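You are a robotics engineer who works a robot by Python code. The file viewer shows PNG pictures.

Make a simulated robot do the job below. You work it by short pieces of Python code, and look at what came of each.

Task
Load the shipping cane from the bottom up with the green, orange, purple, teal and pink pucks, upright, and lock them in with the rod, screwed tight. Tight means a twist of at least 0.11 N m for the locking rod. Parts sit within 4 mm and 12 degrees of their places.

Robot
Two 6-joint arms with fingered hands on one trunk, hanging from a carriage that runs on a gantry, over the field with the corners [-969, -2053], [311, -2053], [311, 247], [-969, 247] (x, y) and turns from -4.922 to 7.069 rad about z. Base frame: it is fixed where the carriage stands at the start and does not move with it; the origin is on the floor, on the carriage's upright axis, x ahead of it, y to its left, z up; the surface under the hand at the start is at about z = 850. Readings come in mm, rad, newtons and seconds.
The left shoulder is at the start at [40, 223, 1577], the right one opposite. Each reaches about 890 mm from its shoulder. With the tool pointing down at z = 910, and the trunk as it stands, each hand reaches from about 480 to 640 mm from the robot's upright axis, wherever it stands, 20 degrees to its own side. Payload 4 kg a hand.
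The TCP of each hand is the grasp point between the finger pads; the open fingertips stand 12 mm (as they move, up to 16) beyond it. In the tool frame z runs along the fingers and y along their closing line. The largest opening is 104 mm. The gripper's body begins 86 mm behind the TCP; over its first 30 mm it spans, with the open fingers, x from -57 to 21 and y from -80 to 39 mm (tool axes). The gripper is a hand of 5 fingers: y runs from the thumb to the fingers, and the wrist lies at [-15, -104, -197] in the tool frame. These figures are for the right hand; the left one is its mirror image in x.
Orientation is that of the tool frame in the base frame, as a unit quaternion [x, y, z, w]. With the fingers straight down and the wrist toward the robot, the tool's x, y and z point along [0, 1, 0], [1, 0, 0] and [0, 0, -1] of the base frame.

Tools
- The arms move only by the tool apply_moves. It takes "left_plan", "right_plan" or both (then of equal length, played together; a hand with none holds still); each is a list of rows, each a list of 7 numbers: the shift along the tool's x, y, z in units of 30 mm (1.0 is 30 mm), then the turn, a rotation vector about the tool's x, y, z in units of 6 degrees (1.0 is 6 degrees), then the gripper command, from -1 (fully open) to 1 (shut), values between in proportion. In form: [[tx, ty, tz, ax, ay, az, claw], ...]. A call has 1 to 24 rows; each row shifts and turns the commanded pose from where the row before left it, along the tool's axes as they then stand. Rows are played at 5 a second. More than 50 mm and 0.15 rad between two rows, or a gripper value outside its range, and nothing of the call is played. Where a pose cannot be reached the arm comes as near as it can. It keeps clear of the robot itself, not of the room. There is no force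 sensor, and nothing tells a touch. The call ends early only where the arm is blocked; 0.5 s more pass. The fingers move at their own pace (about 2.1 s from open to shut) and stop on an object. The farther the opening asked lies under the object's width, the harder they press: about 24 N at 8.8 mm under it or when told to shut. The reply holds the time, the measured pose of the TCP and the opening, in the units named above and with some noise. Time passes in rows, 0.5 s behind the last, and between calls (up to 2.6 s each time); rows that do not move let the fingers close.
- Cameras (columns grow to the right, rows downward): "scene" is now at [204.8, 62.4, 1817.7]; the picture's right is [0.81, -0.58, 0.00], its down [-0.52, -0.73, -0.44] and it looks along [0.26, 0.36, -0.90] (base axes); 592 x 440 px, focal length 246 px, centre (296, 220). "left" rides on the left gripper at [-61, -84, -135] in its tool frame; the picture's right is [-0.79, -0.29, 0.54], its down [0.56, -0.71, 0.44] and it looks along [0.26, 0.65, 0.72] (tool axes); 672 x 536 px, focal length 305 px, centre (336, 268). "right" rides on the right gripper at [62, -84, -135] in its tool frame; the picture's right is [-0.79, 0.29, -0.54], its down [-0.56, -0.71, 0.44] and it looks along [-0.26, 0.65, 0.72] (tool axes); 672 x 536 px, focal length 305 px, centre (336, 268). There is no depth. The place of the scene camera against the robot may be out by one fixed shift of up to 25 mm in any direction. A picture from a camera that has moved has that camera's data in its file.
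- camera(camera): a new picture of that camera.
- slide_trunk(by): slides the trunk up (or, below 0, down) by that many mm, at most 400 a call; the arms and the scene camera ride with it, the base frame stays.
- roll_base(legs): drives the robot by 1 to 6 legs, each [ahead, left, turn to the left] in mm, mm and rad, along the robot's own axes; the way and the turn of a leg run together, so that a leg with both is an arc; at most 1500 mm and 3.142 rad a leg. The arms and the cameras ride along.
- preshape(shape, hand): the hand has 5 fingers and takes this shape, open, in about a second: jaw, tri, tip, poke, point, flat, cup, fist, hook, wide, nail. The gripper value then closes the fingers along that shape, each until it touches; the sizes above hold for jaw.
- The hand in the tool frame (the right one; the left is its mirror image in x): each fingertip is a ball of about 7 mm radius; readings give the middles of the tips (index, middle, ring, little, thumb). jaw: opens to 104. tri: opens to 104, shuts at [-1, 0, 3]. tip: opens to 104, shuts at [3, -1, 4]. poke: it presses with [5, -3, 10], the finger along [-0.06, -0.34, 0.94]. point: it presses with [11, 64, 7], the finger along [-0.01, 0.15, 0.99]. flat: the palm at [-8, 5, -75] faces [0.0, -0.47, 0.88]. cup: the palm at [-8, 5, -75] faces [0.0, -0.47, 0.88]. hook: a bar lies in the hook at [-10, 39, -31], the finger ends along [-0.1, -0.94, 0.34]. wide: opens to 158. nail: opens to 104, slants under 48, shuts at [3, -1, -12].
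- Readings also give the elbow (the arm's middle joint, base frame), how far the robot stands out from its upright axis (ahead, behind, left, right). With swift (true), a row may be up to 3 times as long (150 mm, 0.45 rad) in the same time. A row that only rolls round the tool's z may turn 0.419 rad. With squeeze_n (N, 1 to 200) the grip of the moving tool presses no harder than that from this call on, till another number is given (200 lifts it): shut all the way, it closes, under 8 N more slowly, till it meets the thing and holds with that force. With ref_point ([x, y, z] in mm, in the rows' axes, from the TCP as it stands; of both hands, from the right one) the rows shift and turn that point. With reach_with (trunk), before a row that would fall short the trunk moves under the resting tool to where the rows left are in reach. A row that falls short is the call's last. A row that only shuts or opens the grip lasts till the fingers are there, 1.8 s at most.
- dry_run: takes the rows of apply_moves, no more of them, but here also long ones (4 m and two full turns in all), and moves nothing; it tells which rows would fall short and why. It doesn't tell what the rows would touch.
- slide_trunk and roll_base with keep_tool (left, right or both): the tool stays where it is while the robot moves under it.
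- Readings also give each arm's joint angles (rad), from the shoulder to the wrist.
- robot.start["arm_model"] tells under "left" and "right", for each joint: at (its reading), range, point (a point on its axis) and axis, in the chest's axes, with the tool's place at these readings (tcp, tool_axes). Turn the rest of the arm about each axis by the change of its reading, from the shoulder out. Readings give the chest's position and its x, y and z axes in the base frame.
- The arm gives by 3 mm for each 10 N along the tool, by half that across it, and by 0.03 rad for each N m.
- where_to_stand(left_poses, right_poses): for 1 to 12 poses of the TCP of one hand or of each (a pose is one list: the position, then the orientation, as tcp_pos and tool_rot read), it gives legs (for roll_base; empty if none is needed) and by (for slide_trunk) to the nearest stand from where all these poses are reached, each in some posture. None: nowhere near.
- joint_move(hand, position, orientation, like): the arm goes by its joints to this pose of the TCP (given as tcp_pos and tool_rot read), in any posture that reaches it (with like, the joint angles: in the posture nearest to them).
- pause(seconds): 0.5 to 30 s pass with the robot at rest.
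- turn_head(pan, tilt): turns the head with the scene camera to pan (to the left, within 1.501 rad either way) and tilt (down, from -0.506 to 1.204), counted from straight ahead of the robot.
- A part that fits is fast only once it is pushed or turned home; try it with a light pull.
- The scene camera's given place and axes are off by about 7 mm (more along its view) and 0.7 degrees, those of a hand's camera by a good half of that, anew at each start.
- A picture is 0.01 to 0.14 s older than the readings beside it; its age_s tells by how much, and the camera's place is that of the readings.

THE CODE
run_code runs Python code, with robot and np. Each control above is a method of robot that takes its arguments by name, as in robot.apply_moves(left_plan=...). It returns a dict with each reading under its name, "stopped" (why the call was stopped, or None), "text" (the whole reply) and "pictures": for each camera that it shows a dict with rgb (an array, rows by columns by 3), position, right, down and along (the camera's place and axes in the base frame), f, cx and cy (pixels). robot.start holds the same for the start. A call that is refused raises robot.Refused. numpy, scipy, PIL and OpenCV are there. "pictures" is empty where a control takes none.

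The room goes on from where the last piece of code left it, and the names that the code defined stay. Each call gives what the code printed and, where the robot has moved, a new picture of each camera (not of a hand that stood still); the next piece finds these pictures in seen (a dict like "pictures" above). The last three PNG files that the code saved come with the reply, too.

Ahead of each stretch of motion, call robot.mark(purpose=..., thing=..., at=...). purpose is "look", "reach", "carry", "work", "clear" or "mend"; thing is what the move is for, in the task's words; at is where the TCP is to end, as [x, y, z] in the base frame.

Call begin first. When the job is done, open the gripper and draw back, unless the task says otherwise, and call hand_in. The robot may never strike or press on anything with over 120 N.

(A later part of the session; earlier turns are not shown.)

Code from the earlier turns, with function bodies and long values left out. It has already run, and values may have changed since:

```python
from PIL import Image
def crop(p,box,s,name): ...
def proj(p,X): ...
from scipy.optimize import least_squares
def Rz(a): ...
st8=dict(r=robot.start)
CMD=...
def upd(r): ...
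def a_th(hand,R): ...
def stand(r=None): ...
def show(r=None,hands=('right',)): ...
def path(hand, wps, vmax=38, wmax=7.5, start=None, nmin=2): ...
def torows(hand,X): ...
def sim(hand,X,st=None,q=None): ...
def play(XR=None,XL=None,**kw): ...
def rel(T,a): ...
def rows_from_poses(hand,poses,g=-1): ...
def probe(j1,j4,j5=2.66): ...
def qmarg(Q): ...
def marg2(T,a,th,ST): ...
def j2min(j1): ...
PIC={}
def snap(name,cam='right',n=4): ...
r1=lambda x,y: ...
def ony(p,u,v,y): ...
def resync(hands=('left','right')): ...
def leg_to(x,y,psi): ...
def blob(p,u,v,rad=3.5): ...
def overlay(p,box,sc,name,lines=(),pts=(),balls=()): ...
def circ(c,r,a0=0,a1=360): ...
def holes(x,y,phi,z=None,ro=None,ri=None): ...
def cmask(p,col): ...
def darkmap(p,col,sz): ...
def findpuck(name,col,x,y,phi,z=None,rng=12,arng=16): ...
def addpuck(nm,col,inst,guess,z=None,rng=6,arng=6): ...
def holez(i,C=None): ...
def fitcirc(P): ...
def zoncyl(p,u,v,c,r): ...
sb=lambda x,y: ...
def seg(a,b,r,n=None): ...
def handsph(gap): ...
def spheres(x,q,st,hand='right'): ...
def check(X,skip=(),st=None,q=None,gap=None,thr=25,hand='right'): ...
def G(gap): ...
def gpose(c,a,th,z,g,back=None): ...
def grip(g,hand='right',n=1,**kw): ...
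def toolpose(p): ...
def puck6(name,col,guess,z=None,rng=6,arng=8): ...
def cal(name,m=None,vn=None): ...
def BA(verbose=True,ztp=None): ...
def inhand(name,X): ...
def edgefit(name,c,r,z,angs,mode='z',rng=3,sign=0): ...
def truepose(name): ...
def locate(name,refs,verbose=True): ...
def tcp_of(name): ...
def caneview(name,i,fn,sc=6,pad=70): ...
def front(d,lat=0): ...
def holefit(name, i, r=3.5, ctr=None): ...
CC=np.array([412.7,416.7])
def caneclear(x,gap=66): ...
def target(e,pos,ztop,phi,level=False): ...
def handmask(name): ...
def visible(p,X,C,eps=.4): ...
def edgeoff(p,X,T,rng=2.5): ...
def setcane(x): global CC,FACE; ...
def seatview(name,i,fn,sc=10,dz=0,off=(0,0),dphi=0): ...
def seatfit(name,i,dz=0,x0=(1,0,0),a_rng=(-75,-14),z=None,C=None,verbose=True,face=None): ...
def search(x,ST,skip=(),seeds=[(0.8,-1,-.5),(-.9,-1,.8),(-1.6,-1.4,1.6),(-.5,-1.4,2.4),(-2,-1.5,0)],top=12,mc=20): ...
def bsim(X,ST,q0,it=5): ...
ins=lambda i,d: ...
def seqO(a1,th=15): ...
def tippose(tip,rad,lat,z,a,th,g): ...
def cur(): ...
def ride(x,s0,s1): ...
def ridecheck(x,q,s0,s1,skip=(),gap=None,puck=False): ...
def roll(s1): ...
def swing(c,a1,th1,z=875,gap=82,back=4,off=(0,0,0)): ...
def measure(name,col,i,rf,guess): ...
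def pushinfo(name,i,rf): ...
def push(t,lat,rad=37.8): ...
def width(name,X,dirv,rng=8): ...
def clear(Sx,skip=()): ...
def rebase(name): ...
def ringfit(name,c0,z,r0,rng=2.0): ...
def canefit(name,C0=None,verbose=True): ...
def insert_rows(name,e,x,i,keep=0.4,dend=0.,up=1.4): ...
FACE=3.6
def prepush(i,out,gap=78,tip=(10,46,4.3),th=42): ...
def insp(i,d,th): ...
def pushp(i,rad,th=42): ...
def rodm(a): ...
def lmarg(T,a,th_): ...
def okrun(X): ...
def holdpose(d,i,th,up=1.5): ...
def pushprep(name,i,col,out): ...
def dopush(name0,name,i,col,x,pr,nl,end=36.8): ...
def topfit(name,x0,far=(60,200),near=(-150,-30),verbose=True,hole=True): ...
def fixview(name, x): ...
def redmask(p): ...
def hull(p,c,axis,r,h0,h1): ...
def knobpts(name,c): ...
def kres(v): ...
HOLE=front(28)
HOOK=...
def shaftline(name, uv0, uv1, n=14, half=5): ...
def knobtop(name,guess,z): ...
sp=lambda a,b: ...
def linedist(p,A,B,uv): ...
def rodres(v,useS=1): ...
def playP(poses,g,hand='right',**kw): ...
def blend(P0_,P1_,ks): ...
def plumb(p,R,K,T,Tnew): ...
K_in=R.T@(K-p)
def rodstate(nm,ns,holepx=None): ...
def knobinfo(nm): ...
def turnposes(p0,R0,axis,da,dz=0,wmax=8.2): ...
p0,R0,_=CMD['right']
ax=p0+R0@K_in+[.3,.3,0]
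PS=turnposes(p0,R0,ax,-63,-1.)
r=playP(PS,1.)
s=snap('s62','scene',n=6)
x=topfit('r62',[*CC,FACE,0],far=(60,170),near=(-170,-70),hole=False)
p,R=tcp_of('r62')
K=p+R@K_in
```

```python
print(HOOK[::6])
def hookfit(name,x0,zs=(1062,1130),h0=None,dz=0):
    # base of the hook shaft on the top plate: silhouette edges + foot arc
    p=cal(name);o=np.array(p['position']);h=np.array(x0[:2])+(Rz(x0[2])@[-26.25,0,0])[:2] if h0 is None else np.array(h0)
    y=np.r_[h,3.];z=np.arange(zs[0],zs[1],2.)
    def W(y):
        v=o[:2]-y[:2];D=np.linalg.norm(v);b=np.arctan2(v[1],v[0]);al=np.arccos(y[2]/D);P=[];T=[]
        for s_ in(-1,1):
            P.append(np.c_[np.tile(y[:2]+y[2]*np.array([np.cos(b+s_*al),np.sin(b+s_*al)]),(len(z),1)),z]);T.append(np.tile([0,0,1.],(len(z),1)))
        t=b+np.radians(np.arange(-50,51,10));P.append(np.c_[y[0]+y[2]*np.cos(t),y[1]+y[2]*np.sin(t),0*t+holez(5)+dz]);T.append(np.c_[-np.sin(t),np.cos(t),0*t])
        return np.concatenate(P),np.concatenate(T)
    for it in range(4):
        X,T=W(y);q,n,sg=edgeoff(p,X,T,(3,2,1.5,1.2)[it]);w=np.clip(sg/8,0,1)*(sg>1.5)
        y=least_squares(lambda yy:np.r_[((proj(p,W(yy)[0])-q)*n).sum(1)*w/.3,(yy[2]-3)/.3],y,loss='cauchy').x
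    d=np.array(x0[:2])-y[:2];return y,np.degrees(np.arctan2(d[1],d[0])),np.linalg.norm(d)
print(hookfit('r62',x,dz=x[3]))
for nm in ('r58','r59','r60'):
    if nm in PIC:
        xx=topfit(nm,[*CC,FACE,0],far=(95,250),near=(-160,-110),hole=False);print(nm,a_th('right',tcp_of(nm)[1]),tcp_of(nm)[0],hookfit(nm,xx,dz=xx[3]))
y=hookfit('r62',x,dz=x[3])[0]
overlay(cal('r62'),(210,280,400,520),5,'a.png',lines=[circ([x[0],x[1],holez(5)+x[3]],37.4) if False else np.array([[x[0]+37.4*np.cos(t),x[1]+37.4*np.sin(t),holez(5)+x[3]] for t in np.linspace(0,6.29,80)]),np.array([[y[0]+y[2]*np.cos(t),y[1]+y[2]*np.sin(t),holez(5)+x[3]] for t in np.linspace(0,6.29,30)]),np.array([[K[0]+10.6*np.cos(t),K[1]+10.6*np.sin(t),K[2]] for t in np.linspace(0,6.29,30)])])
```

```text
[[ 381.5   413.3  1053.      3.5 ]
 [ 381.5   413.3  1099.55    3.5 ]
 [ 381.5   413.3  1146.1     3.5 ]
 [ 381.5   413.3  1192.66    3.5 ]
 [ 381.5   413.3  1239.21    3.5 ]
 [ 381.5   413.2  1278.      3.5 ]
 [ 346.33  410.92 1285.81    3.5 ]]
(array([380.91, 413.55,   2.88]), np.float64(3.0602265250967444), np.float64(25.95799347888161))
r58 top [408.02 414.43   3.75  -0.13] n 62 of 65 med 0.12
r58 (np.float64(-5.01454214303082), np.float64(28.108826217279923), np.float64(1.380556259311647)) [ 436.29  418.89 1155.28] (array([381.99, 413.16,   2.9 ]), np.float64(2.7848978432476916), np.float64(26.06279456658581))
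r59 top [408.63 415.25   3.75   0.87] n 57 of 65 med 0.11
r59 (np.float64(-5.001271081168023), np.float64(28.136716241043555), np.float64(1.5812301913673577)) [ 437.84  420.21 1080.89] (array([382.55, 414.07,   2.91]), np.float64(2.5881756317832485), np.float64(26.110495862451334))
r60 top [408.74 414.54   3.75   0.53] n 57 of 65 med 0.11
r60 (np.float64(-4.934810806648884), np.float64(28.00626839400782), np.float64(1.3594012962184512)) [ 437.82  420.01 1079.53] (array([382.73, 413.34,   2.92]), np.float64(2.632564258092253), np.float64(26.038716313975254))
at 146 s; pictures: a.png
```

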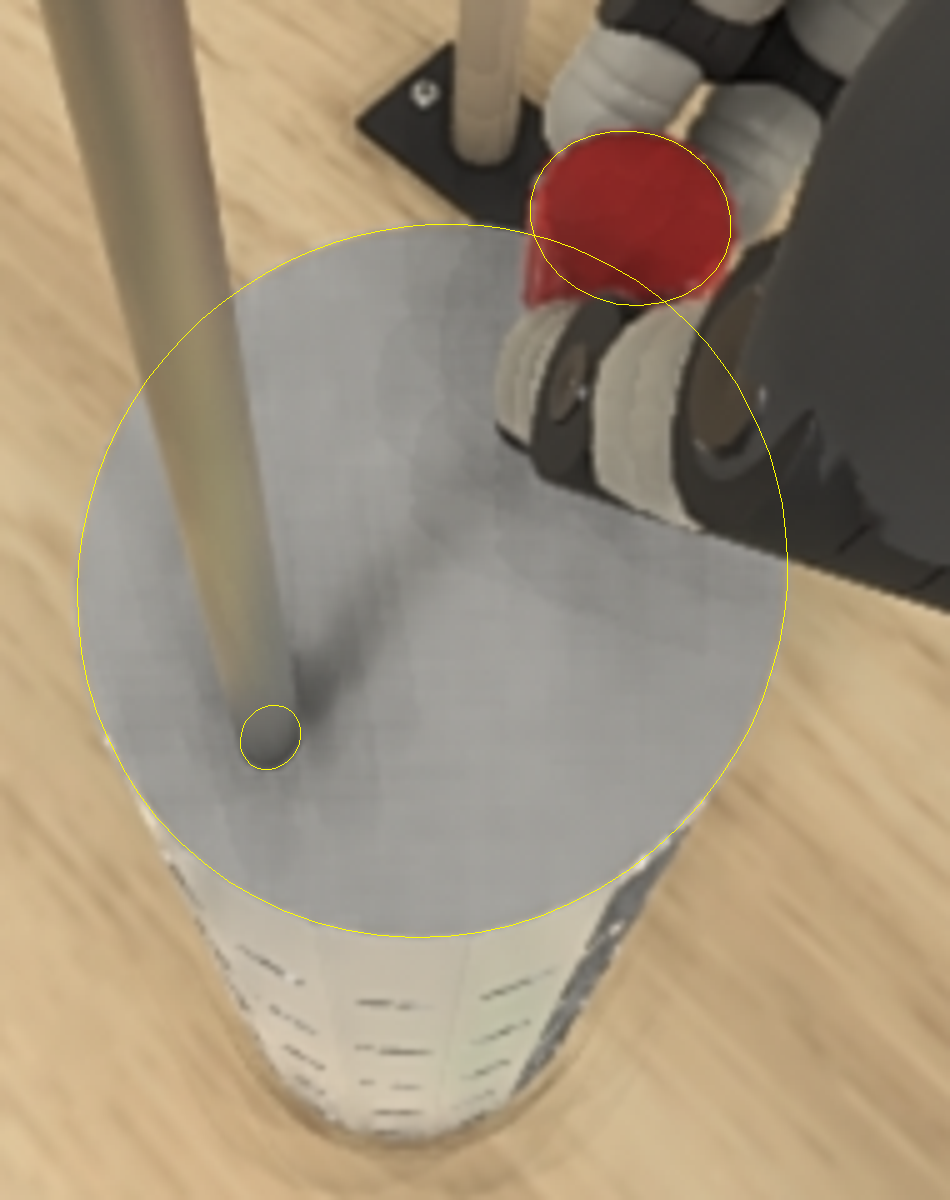

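```python
p0,R0,_=CMD['right'];print(p0,a_th('right',R0),p0+R0@K_in, st8['r']['right'] if 'right' in st8['r'] else st8['r'].keys())
AX=(p0+R0@K_in)[:2]
for da in (108,116,124,132):
    P=turnposes(p0,R0,AX,da);X=np.array([[*p_,*a_th('right',R_)[:2],G(40)] for p_,R_ in P]);print(da,end=' ');check(X,skip=['rod'],thr=40)
    rows=rows_from_poses('right',P);print(robot.dry_run(right_plan=[r_[:6]+[G(40)] for r_ in rows])['text'][:300])
```

```text
[ 438.71  415.12 1076.67] (np.float64(-68.0442539163128), np.float64(28.18699791653525), np.float64(1.4822433383465503)) [ 435.62  414.84 1081.76] dict_keys(['stopped', 'text', 'time', 'left_tcp_pos', 'left_tool_rot', 'left_finger_gap', 'left_shape', 'left_fingertips', 'left_joint angles', 'left_elbow', 'right_tcp_pos', 'right_tool_rot', 'right_finger_gap', 'right_shape', 'right_fingertips', 'right_joint angles', 'right_elbow', "right joints allow a turn about the tool's z of", 'trunk travel left (down, up)', 'robot x, y, heading', 'stands out', 'chest position', 'chest axes', 'head pan, tilt', 'pictures'])
108 15 rows ikerr 0.0 margin 0.15 at 0 dq 0.17 {'h:cane': (6, 14), 'h:hook': (22, 0)} qend [ 0.4   0.29  1.24  1.06 -1.8  -0.95]
every row is in reach
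right fingertips at the last pose, as now bent (base frame): [[421.0, 424.0, 1078.0], [433.0, 434.0, 1070.0], [480.0, 451.0, 1123.0], [495.0, 459.0, 1120.0], [445.0, 405.0, 1074.0]]
116 16 rows ikerr 0.0 margin 0.13 at 15 dq 0.17 {'h:cane': (6, 15), 'h:hook': (20, 15)} qend [ 0.47  0.26  1.15  0.99 -1.88 -1.08]
every row is in reach
right fingertips at the last pose, as now bent (base frame): [[420.0, 422.0, 1078.0], [431.0, 433.0, 1070.0], [475.0, 457.0, 1123.0], [488.0, 467.0, 1120.0], [447.0, 407.0, 1074.0]]
124 17 rows ikerr 0.0 margin 0.05 at 16 dq 0.17 {'h:cane': (6, 16), 'h:hook': (17, 16)} qend [ 0.53  0.22  1.05  0.91 -1.95 -1.22]
every row is in reach
right fingertips at the last pose, as now bent (base frame): [[420.0, 419.0, 1078.0], [428.0, 432.0, 1070.0], [469.0, 462.0, 1123.0], [481.0, 474.0, 1120.0], [448.0, 408.0, 1074.0]]
132 17 rows ikerr 0.001 margin 0.0 at 16 dq 0.18 {'h:cane': (6, 16), 'h:hook': (12, 16)} qend [ 0.6   0.18  0.95  0.81 -2.01 -1.36]
every row is in reach
right fingertips at the last pose, as now bent (base frame): [[420.0, 417.0, 1077.0], [427.0, 431.0, 1070.0], [463.0, 466.0, 1123.0], [473.0, 479.0, 1120.0], [450.0, 410.0, 1074.0]]
at 146 s; pictures: scene
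```

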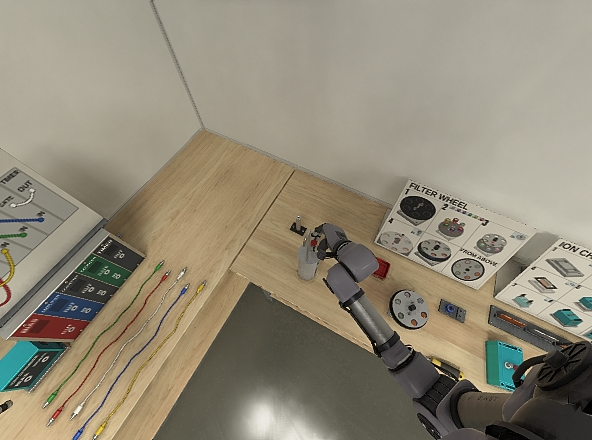

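```python
p0,R0,_=CMD['right']
P=[(p0,R0)]+turnposes(p0,R0,AX,116)
robot.mark(purpose='work',thing='locking rod',at=[float(v) for v in P[-1][0]])
r=playP(P,G(40));show(r)
snap('r63',n=6);p=cal('r63');print(p['position'])
crop(PIC['r63'],(200,220,480,480),4,'a.png')
```

```text
right [ 434.7  420.9 1077.6] a,th,roll [48.16 27.92  1.72] gap 40.9 err [0.68 3.4  0.93] q [ 0.48  0.27  1.13  1.02 -1.88 -1.1 ]
stopped None t 150.5 stand [  -1.6   129.7    64.02 1581.5 ]
[ 507.11  366.21 1218.97]
at 150 s; pictures: scene, right, a.png
```

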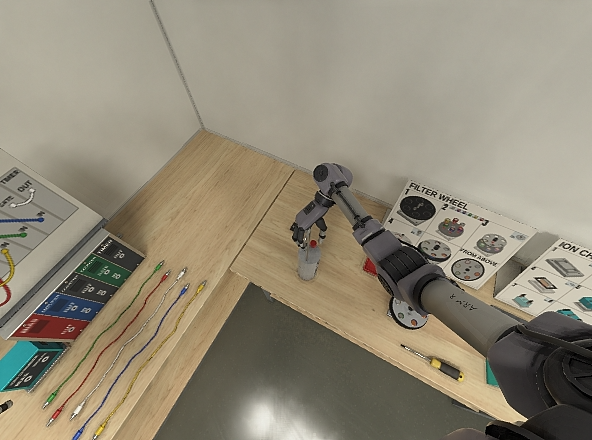

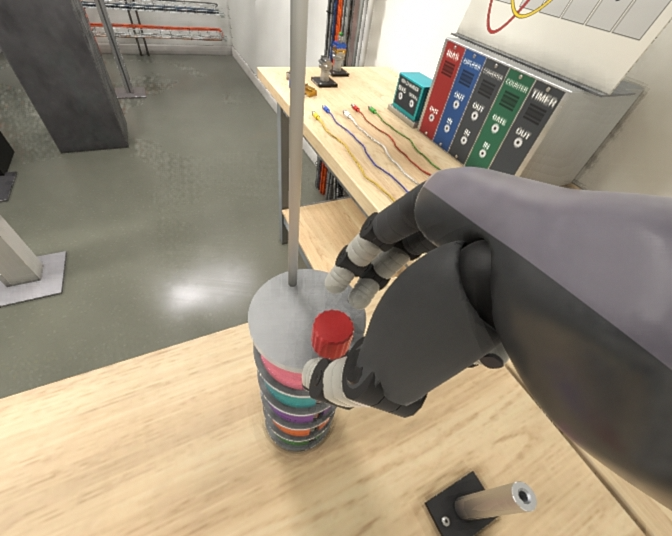

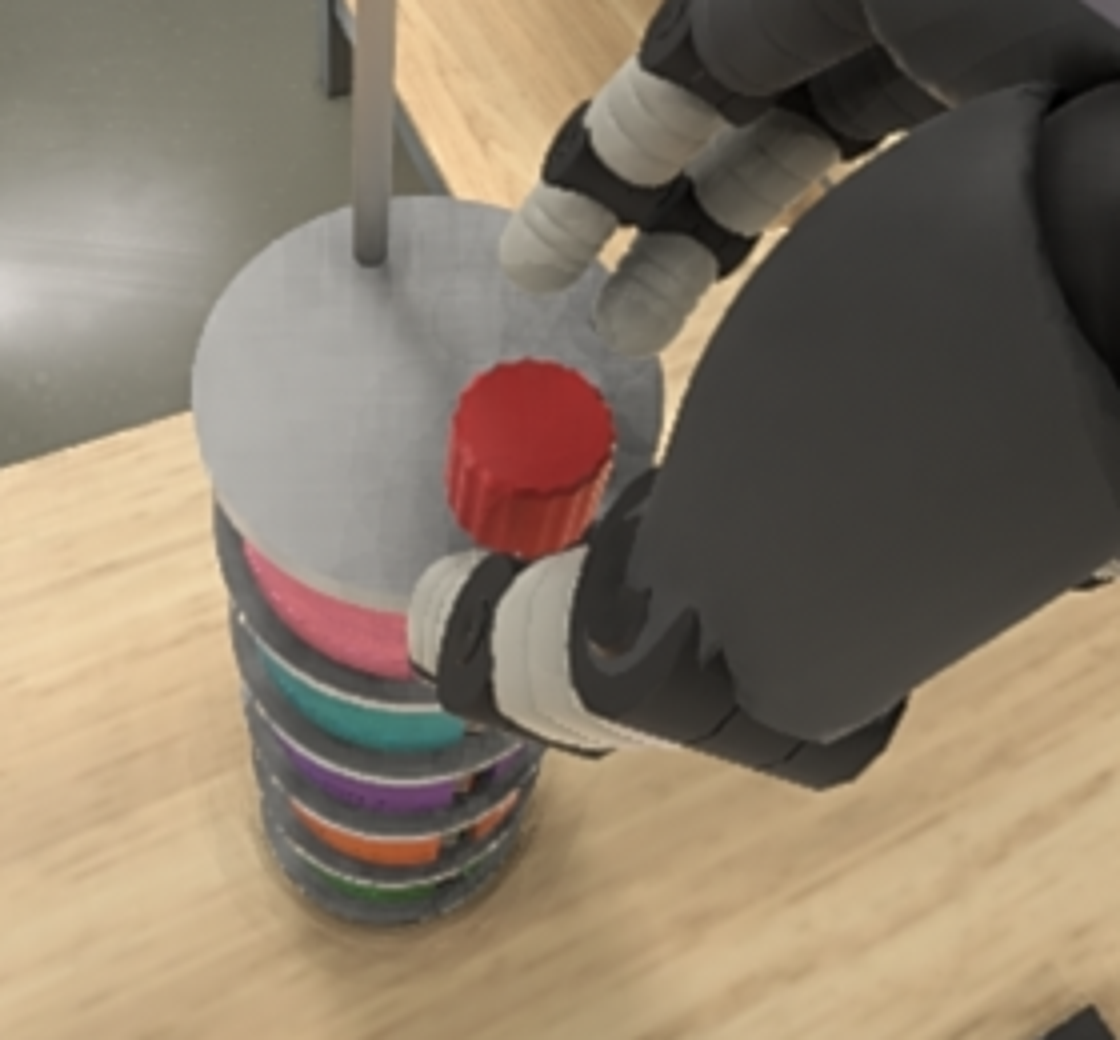

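```python
def knobfit(name,K0,arc=(0,360),r0=10.7):
    p=cal(name);t=np.radians(np.arange(*arc,6));u=np.c_[np.cos(t),np.sin(t),0*t];tg=np.c_[-np.sin(t),np.cos(t),0*t];x=np.array([*K0[:2],r0]);z=K0[2]
    W=lambda x:u*x[2]+[x[0],x[1],z]
    for it in range(4):
        q,n,sg=edgeoff(p,W(x),tg,(3,2,1.5,1.2)[it]);w=np.clip(sg/6,0,1)*(sg>1);x=least_squares(lambda y:np.r_[((proj(p,W(y))-q)*n).sum(1)*w/.4,(y[2]-r0)/.3],x,loss='soft_l1').x
    return x
def cinfo(nm,far=(130,300),near=(-100,-35),arc=(0,360),kz=28,img=True):
    x=topfit(nm,[*CC,FACE,0],far=far,near=near,hole=False,verbose=False);y,yaw,dist=hookfit(nm,x,dz=x[3]);p=cal(nm);o=np.array(p['position']);zp=holez(5)+x[3]
    hole=x[:2]+(Rz(yaw)@[28,0,0])[:2];k=knobfit(nm,[*hole,zp+kz],arc);K=np.array([*k[:2],zp+kz]);d=K-o
    s_=((hole-o[:2])@d[:2])/(d[:2]@d[:2]);K2=o+s_*d;tp,R=tcp_of(nm)
    print(nm,'plate',x[:2],'dz',x[3].round(2),'yaw',yaw.round(2),'d',dist.round(2),'| knob h',(K2[2]-zp).round(2),'side',(K2[:2]-hole).round(2),'r',(k[2]*s_).round(2),'in tool',R.T@(K2-tp),'tcp',tp)
    if img:
        C=lambda c,r_,z:np.array([[c[0]+r_*np.cos(t),c[1]+r_*np.sin(t),z] for t in np.linspace(0,6.29,80)]);u,v=proj(p,np.array([*x[:2],zp]))
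        overlay(p,(int(u)-90,int(v)-80,int(u)+90,int(v)+140),5,'a.png',lines=[C(x,37.4,zp),C(y,y[2],zp),C(k,k[2],zp+kz)])
    return x,yaw,K2
x,yaw,K2=cinfo('r63',far=(175,300),near=(-110,-40))
```

```text
r63 plate [409.28 415.28] dz 0.28 yaw 3.33 d 26.22 | knob h 25.27 side [-0.13 -0.19] r 10.54 in tool [ 2.95 -4.44 -2.12] tcp [ 434.8   420.95 1077.32]
at 150 s; pictures: a.png
```

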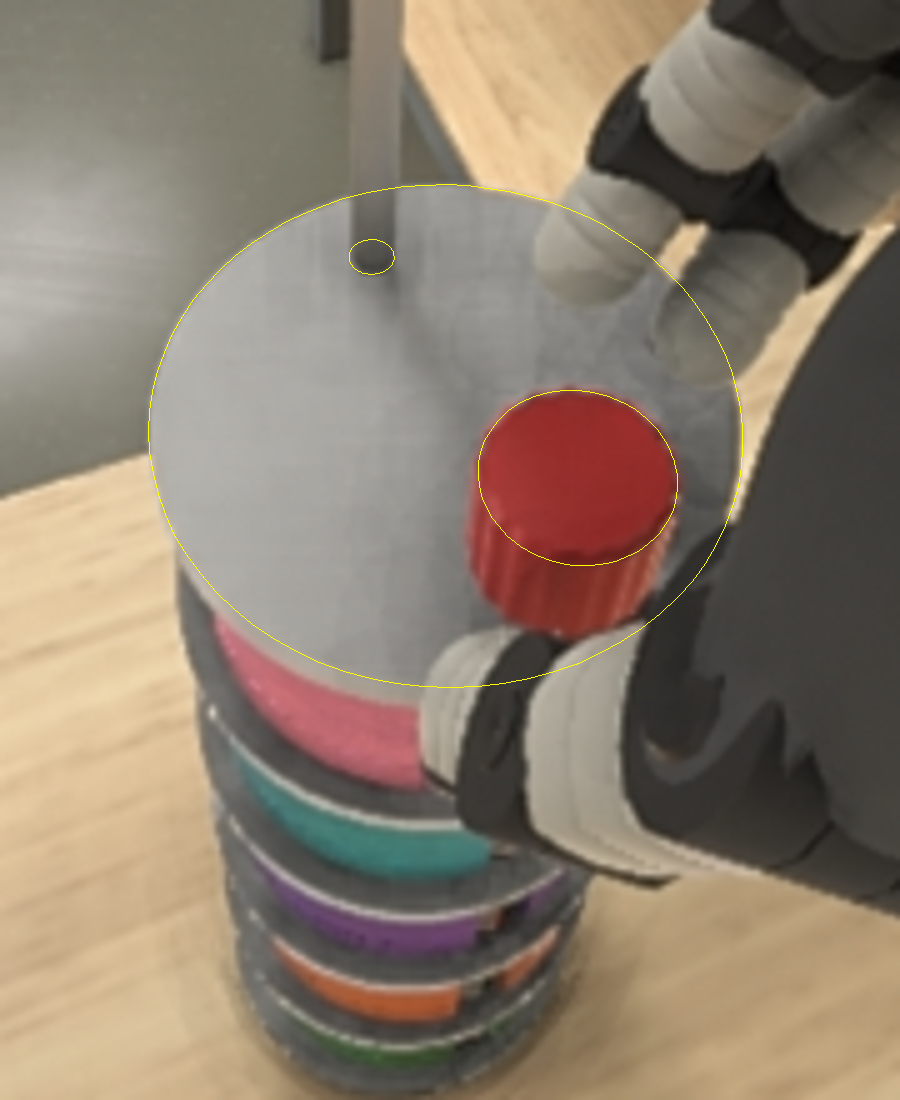

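```python
for kz in (29,30,31):
    x,yaw,K2=cinfo('r63',far=(175,300),near=(-110,-40),kz=kz,img=(kz==30))
```

```text
r63 plate [409.28 415.28] dz 0.28 yaw 3.33 d 26.22 | knob h 25.28 side [-0.13 -0.19] r 10.54 in tool [ 2.95 -4.44 -2.12] tcp [ 434.8   420.95 1077.32]
r63 plate [409.28 415.28] dz 0.28 yaw 3.33 d 26.22 | knob h 26.6 side [-0.04 -0.05] r 9.9 in tool [ 3.42 -4.38 -3.36] tcp [ 434.8   420.95 1077.32]
r63 plate [409.28 415.28] dz 0.28 yaw 3.33 d 26.22 | knob h 27.94 side [-0.04 -0.06] r 10.43 in tool [ 4.06 -4.34 -4.55] tcp [ 434.8   420.95 1077.32]
at 150 s; pictures: a.png
```

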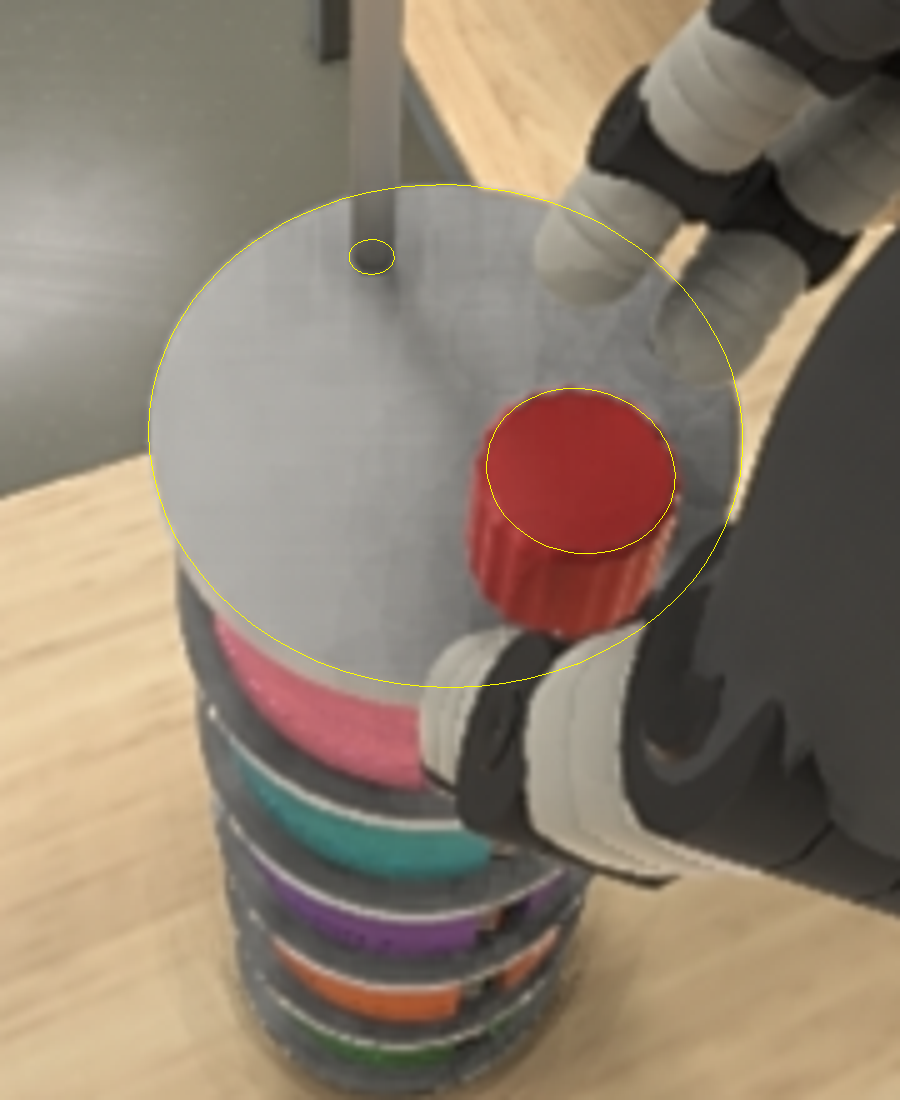

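```python
x,yaw,K2=cinfo('r63',far=(175,300),near=(-110,-40),kz=31,img=False)
tp,R=tcp_of('r63');cor=K2-(tp+R@K_in);print('cor',cor)
COR=np.array([cor[0],cor[1],0.])
def strokeP(a0,a1,z0,z1,wmax=8.2):
    # commanded poses round the rod axis with the pose-dependent correction
    P=turnposes(PB[0],PB[1],AX,a0-AB)[-1];P=turnposes(P[0],P[1],AX,a1-a0,wmax=wmax);n=len(P);out=[]
    for p_,R_ in P:
        a=a_th('right',R_)[0];k=(a-a0)/(a1-a0);out.append((np.array([*(p_+COR*np.clip((a+20)/68,0,1.2))[:2],z0+(z1-z0)*k]),R_))
    return out
PB=(CMD['right'][0].copy(),CMD['right'][1].copy());AB=a_th('right',PB[1])[0];zc=PB[0][2];print(PB[0],AB)
P0=(PB[0]+COR,PB[1]);P=[P0,P0]+strokeP(AB,-68,zc,zc-0.8)
robot.mark(purpose='work',thing='locking rod',at=[float(v) for v in P[-1][0]])
r=playP(P,[G(30)]+[1.]*(len(P)-1),squeeze_n=8);show(r)
snap('r64',n=6);x,yaw,K2=cinfo('r64',far=(60,170),near=(-170,-70),arc=(-40,170),kz=27.5)
```

```text
r63 plate [409.28 415.28] dz 0.28 yaw 3.33 d 26.22 | knob h 27.94 side [-0.04 -0.06] r 10.43 in tool [ 4.06 -4.34 -4.55] tcp [ 434.8   420.95 1077.32]
cor [ 0.78 -1.42  0.71]
[ 434.02  417.5  1076.67] 47.955746083687245
right [ 438.8  417.  1078.7] a,th,roll [-67.79  28.14   1.63] gap 13.8 err [0.09 1.88 2.83] q [-0.24 -0.03  1.88 -0.2  -0.84  0.95]
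stopped None t 155.4 stand [  -1.6   129.8    64.02 1581.5 ]
r64 plate [407.04 414.42] dz 1.11 yaw 3.99 d 26.91 | knob h 24.05 side [ 1.01 -1.96] r 13.01 in tool [ 0.85 -1.77 -2.34] tcp [ 437.56  415.43 1077.63]
at 155 s; pictures: scene, right, a.png
```

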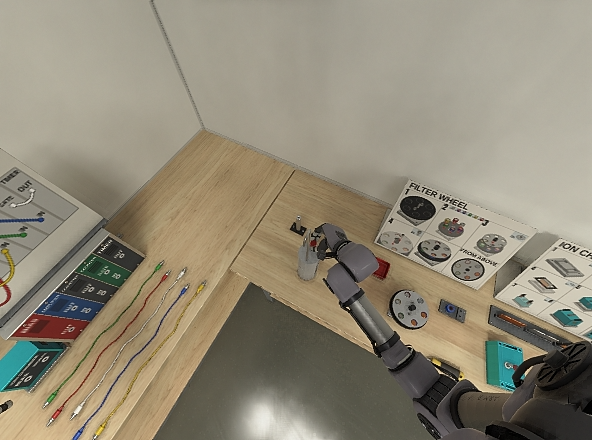

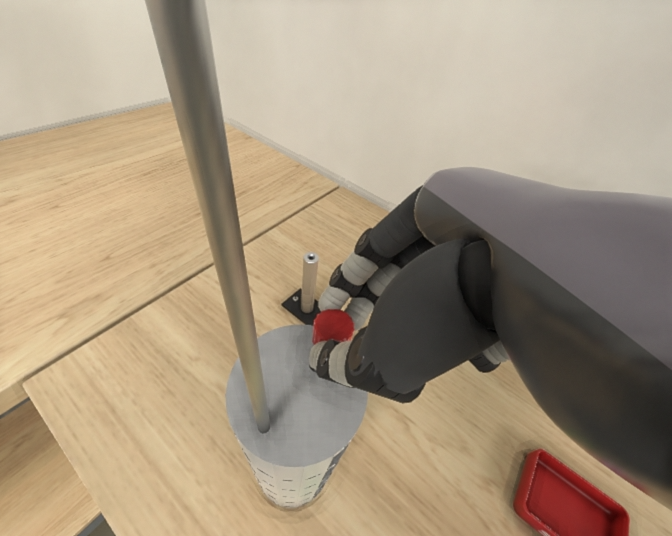

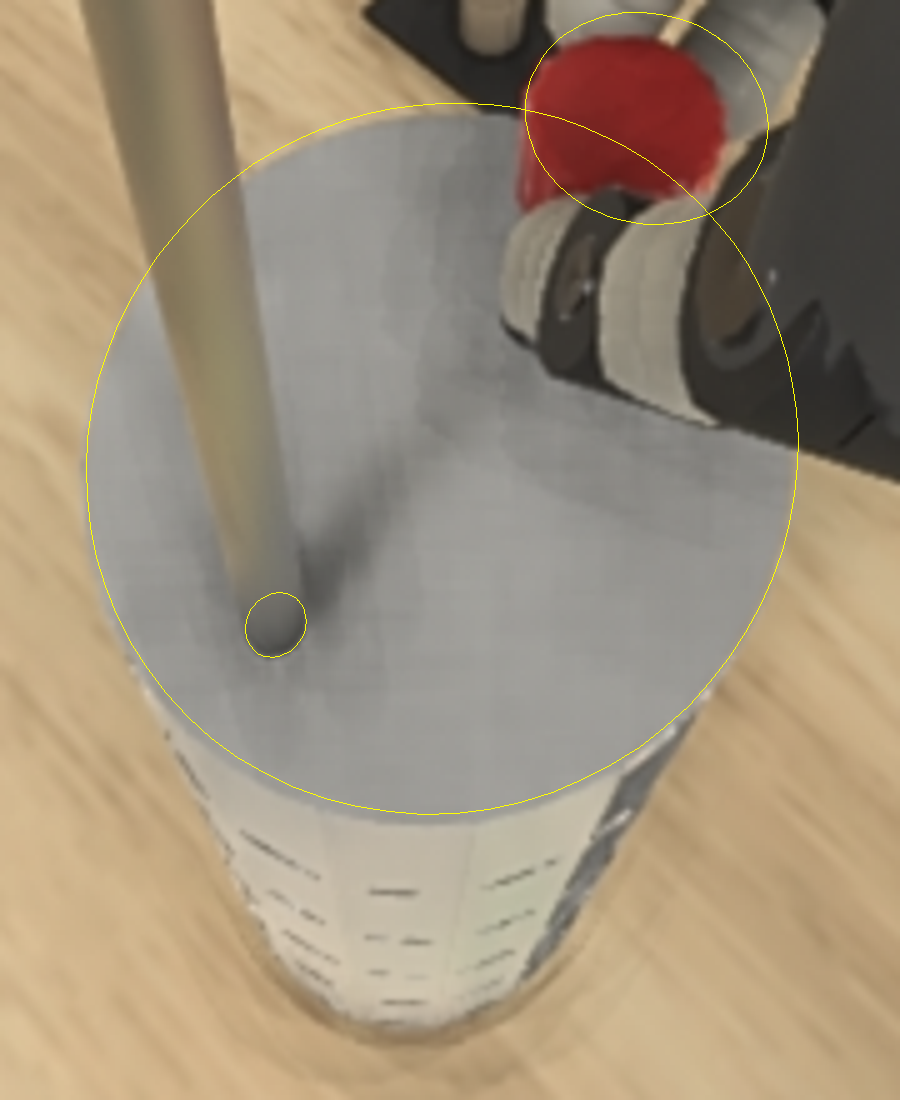

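```python
def redfit(name,K0,arc):
    # far rim of the knob top from the redness channel
    p=dict(cal(name));g=p['rgb'].astype(float);red=np.clip((g[...,0]-g[...,1])/(g[...,0]+g[...,1]+20)*300,0,120);p['rgb']=np.dstack([red]*3)
    t=np.radians(np.arange(*arc,5));u=np.c_[np.cos(t),np.sin(t),0*t];tg=np.c_[-np.sin(t),np.cos(t),0*t];x=np.array([*K0[:2],10.9]);z=K0[2]
    W=lambda x:u*x[2]+[x[0],x[1],z]
    for it in range(4):
        q,n,sg=edgeoff(p,W(x),tg,(7,4,2,1.5)[it]);w=np.clip(sg/20,0,1)*(sg>5);x=least_squares(lambda y:np.r_[((proj(p,W(y))-q)*n).sum(1)*w/.4,(y[2]-10.9)/.02],x,loss='soft_l1').x
    return x
def platefit(nm,far,near):
    best=None;p=cal(nm);t=np.radians(np.r_[np.arange(*far,4),np.arange(*near,4)]);u=np.c_[np.cos(t),np.sin(t),0*t];tg=np.c_[-np.sin(t),np.cos(t),0*t]
    for dx in(-2,0,2):
        for dy in(-2,0,2):
            x=topfit(nm,[CC[0]+dx,CC[1]+dy,FACE,0],far=far,near=near,hole=False,verbose=False);X=u*37.4+[x[0],x[1],holez(5)+x[3]];q,n,sg=edgeoff(p,X,tg,.8);sc=(np.clip(sg,0,10)*(np.linalg.norm(q-proj(p,X),axis=1)<.5)).sum()
            if best is None or sc>best[0]: best=(sc,x)
    return best[1]
def cinfo(nm,far,near,kz=28,img=True):
    x=platefit(nm,far,near);y,yaw,dist=hookfit(nm,x,dz=x[3]);p=cal(nm);o=np.array(p['position']);zp=holez(5)+x[3]
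    hole=x[:2]+(Rz(yaw)@[28,0,0])[:2];b=np.degrees(np.arctan2(*(hole-o[:2])[::-1]));k=redfit(nm,[*hole,zp+kz],(b-90,b+90));K=np.array([*k[:2],zp+kz]);d=K-o
    s_=((hole-o[:2])@d[:2])/(d[:2]@d[:2]);K2=o+s_*d;tp,R=tcp_of(nm)
    print(nm,'plate',x[:2],'dz',x[3].round(2),'yaw',yaw.round(2),'d',dist.round(2),'| knob h',(K2[2]-zp).round(2),'side',(K2[:2]-hole).round(2),'in tool',R.T@(K2-tp),'tcp',tp)
    if img:
        C=lambda c,r_,z:np.array([[c[0]+r_*np.cos(t),c[1]+r_*np.sin(t),z] for t in np.linspace(0,6.29,80)]);u,v=proj(p,np.array([*x[:2],zp]))
        overlay(p,(int(u)-90,int(v)-100,int(u)+90,int(v)+130),5,'a.png',lines=[C(x,37.4,zp),C(y,y[2],zp),C(k,k[2],zp+kz)])
    return x,yaw,K2
VA=dict(far=(60,170),near=(-170,-70));VB=dict(far=(175,300),near=(-110,-40))
cinfo('r63',**VB);cinfo('r62',**VA);cinfo('r64',**VA);snap('r65',n=8);cinfo('r65',**VA)
```

```text
r63 plate [409.28 415.28] dz 0.28 yaw 3.33 d 26.22 | knob h 24.09 side [-0.1  -0.14] in tool [ 2.35 -4.47 -1.09] tcp [ 434.8   420.95 1077.32]
r62 plate [406.84 414.94] dz 0.65 yaw 3.06 d 25.96 | knob h 27.78 side [ 0.58 -1.09] in tool [ 2.73 -2.83 -4.09] tcp [ 438.3   416.02 1078.49]
r64 plate [406.31 414.15] dz 0.09 yaw 3.0 d 26.0 | knob h 23.88 side [-0.31  0.55] in tool [ 2.42 -3.02 -0.2 ] tcp [ 437.56  415.43 1077.63]
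r65 plate [406.31 414.13] dz 0.11 yaw 2.93 d 26.0 | knob h 23.88 side [-0.32  0.58] in tool [ 2.41 -3.04 -0.21] tcp [ 437.56  415.43 1077.63]
at 155 s; pictures: a.png
```

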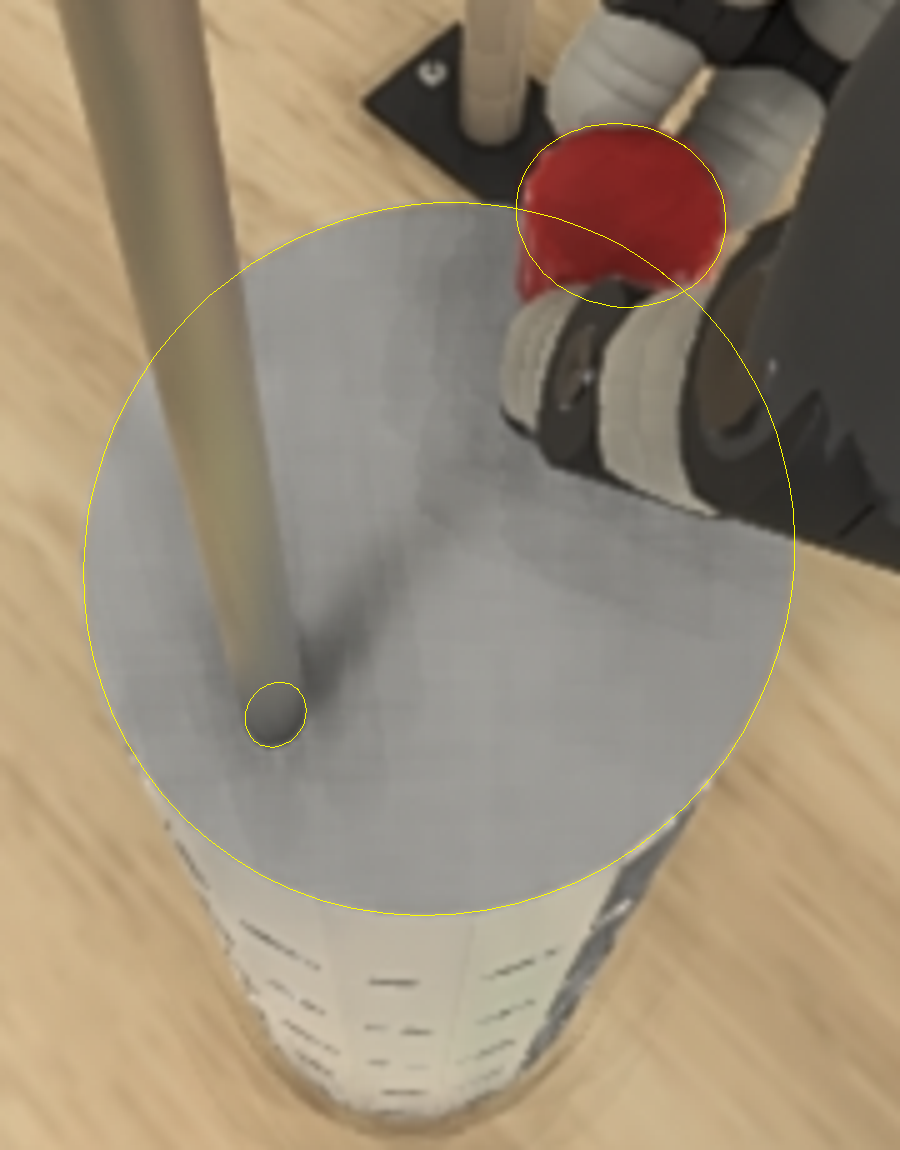

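```python
for k in PIC:
    if k[0]=='r' and k[1:].isdigit() and int(k[1:])>=48:
        try: tp,R=tcp_of(k);print(k,np.array(PIC[k]['position']).round(0),tp.round(1),np.array(a_th('right',R)).round(1))
        except Exception as e: print(k,e)
def tiles(items,name,w=70,sc=6):
    ims=[]
    for nm,X in items:
        p=cal(nm);u,v=proj(p,np.array(X));ims.append(np.array(Image.fromarray(p['rgb']).crop((int(u)-w//2,int(v)-w//2,int(u)+w//2,int(v)+w//2+20)).resize((w*sc,(w+20)*sc),Image.BICUBIC)))
    Image.fromarray(np.hstack(ims)).save(name)
tiles([(k,tcp_of(k)[0]+tcp_of(k)[1]@K_in) for k in('r60','r62','r65')],'a.png',w=80,sc=6)
x,yaw,K2=cinfo('r63',**VB,img=False);p=cal('r63');C=lambda c,r_,z:np.array([[c[0]+r_*np.cos(t),c[1]+r_*np.sin(t),z] for t in np.linspace(0,6.29,80)]);u,v=proj(p,K2)
overlay(p,(int(u)-35,int(v)-30,int(u)+35,int(v)+50),12,'b.png',lines=[C(K2,10.7,K2[2]),C(K2,10.7,K2[2]-18)])
```

```text
r48 [ 516.  285. 1172.] [ 480.5  372.  1029.5] [-3.3 39.9 -0.1]
r49 [ 489.  285. 1173.] [ 453.4  371.1 1029.4] [-3.4 39.8 -0.1]
r50 [ 586.  357. 1198.] [ 534.   424.9 1049.8] [28.  30.  -0.2]
r51 [ 563.  448. 1225.] [ 556.1  533.9 1077.5] [-4.9 30.2  0.4]
r52 [ 563.  448. 1225.] [ 556.1  533.7 1077.8] [-4.9 30.1  0.4]
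r53 [ 564.  448. 1374.] [ 557.6  533.5 1226.2] [-4.8 30.1  0.3]
r54 [ 443.  336. 1445.] [ 436.6  420.8 1296.7] [-5.1 29.9 -0.2]
r55 [ 440.  329. 1429.] [ 437.8  416.9 1282.6] [-5.1 28.5  1.3]
r56 [ 439.  331. 1426.] [ 438.6  419.3 1279.5] [-5.1 28.   1.4]
r57 [ 437.  332. 1406.] [ 436.   419.6 1260.2] [-5.1 28.1  1.4]
r58 [ 438.  331. 1302.] [ 436.3  418.9 1155.3] [-5.  28.1  1.4]
r59 [ 439.  332. 1227.] [ 437.8  420.2 1080.9] [-5.  28.1  1.6]
r60 [ 439.  332. 1226.] [ 437.8  420.  1079.5] [-4.9 28.   1.4]
r61 [ 360.  374. 1224.] [ 438.3  416.  1078.5] [-68.1  28.3   1.6]
r62 [ 360.  374. 1224.] [ 438.3  416.  1078.5] [-68.1  28.3   1.6]
r63 [ 506.  368. 1223.] [ 434.8  420.9 1077.3] [48.1 27.9  1.8]
r64 [ 359.  374. 1223.] [ 437.6  415.4 1077.6] [-67.9  28.2   1.7]
r65 [ 359.  374. 1223.] [ 437.6  415.4 1077.6] [-67.9  28.2   1.7]
r63 plate [409.28 415.28] dz 0.28 yaw 3.33 d 26.22 | knob h 24.09 side [-0.1  -0.14] in tool [ 2.35 -4.47 -1.09] tcp [ 434.8   420.95 1077.32]
at 155 s; pictures: a.png, b.png
```

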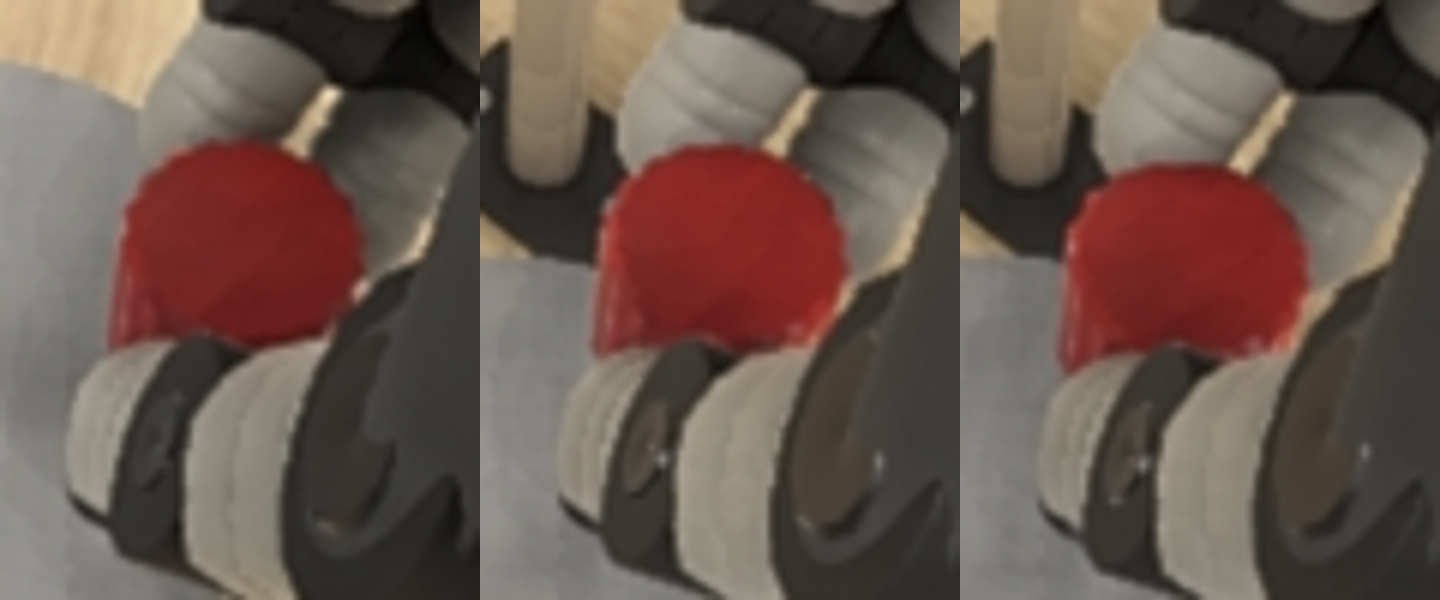

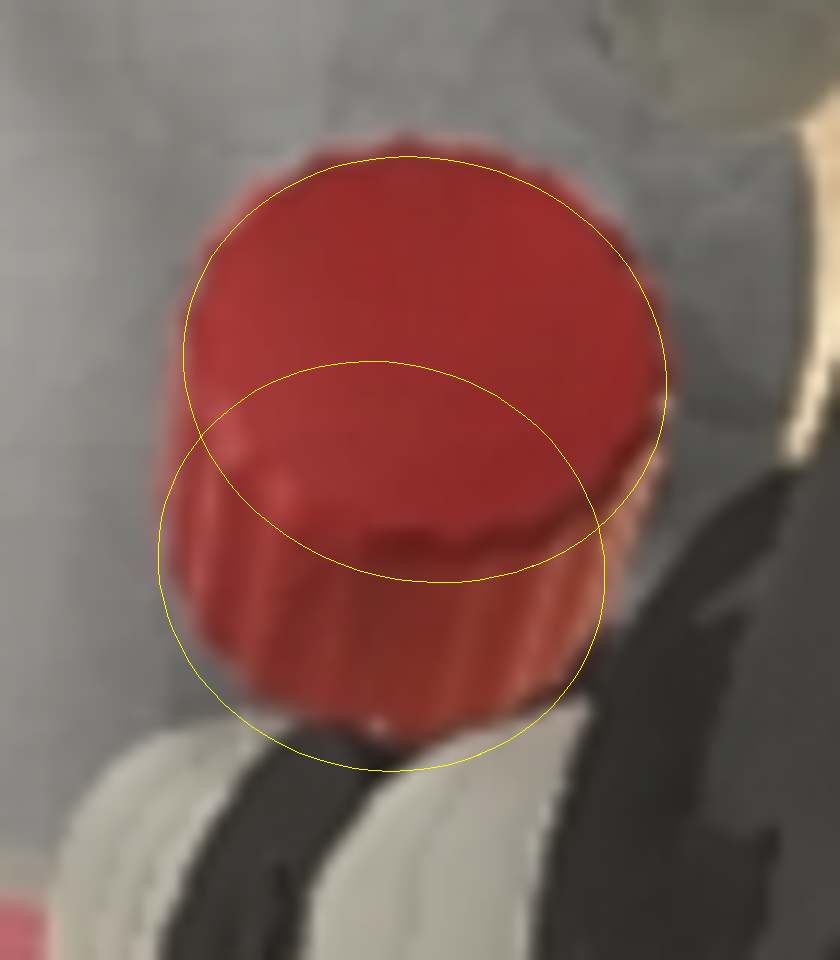

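```python
zc=CMD['right'][0][2]
P=strokeP(-68,AB,zc,zc-1.0)
robot.mark(purpose='work',thing='locking rod',at=[float(v) for v in P[-1][0]])
r=grip(G(40));snap('r66',n=6)
r=playP(P,G(40));show(r);snap('r67',n=6)
cinfo('r66',**VA,img=False);cinfo('r63',**VB,img=False);cinfo('r67',**VB,img=False)
tiles([(k,[435.5,416.3,1080]) for k in('r66','r63','r67')],'a.png',w=70,sc=7)
```

```text
right [ 437.   418.9 1075.6] a,th,roll [48.   28.01  1.73] gap 38.7 err [2.2  2.82 0.73] q [ 0.47  0.27  1.13  1.03 -1.87 -1.1 ]
stopped None t 160.8 stand [  -1.6   129.5    64.02 1581.5 ]
r66 plate [406.63 414.37] dz 0.42 yaw 3.27 d 25.87 | knob h 24.34 side [-0.2   0.37] in tool [ 3.05 -3.12 -0.59] tcp [ 438.22  415.29 1077.77]
r63 plate [409.28 415.28] dz 0.28 yaw 3.33 d 26.22 | knob h 24.09 side [-0.1  -0.14] in tool [ 2.35 -4.47 -1.09] tcp [ 434.8   420.95 1077.32]
r67 plate [417.84 414.58] dz 11.16 yaw 7.12 d 26.25 | knob h 21.46 side [-3.14 -4.19] in tool [  5.31  -8.24 -10.39] tcp [ 435.99  419.48 1076.08]
at 161 s; pictures: scene, right, a.png
```

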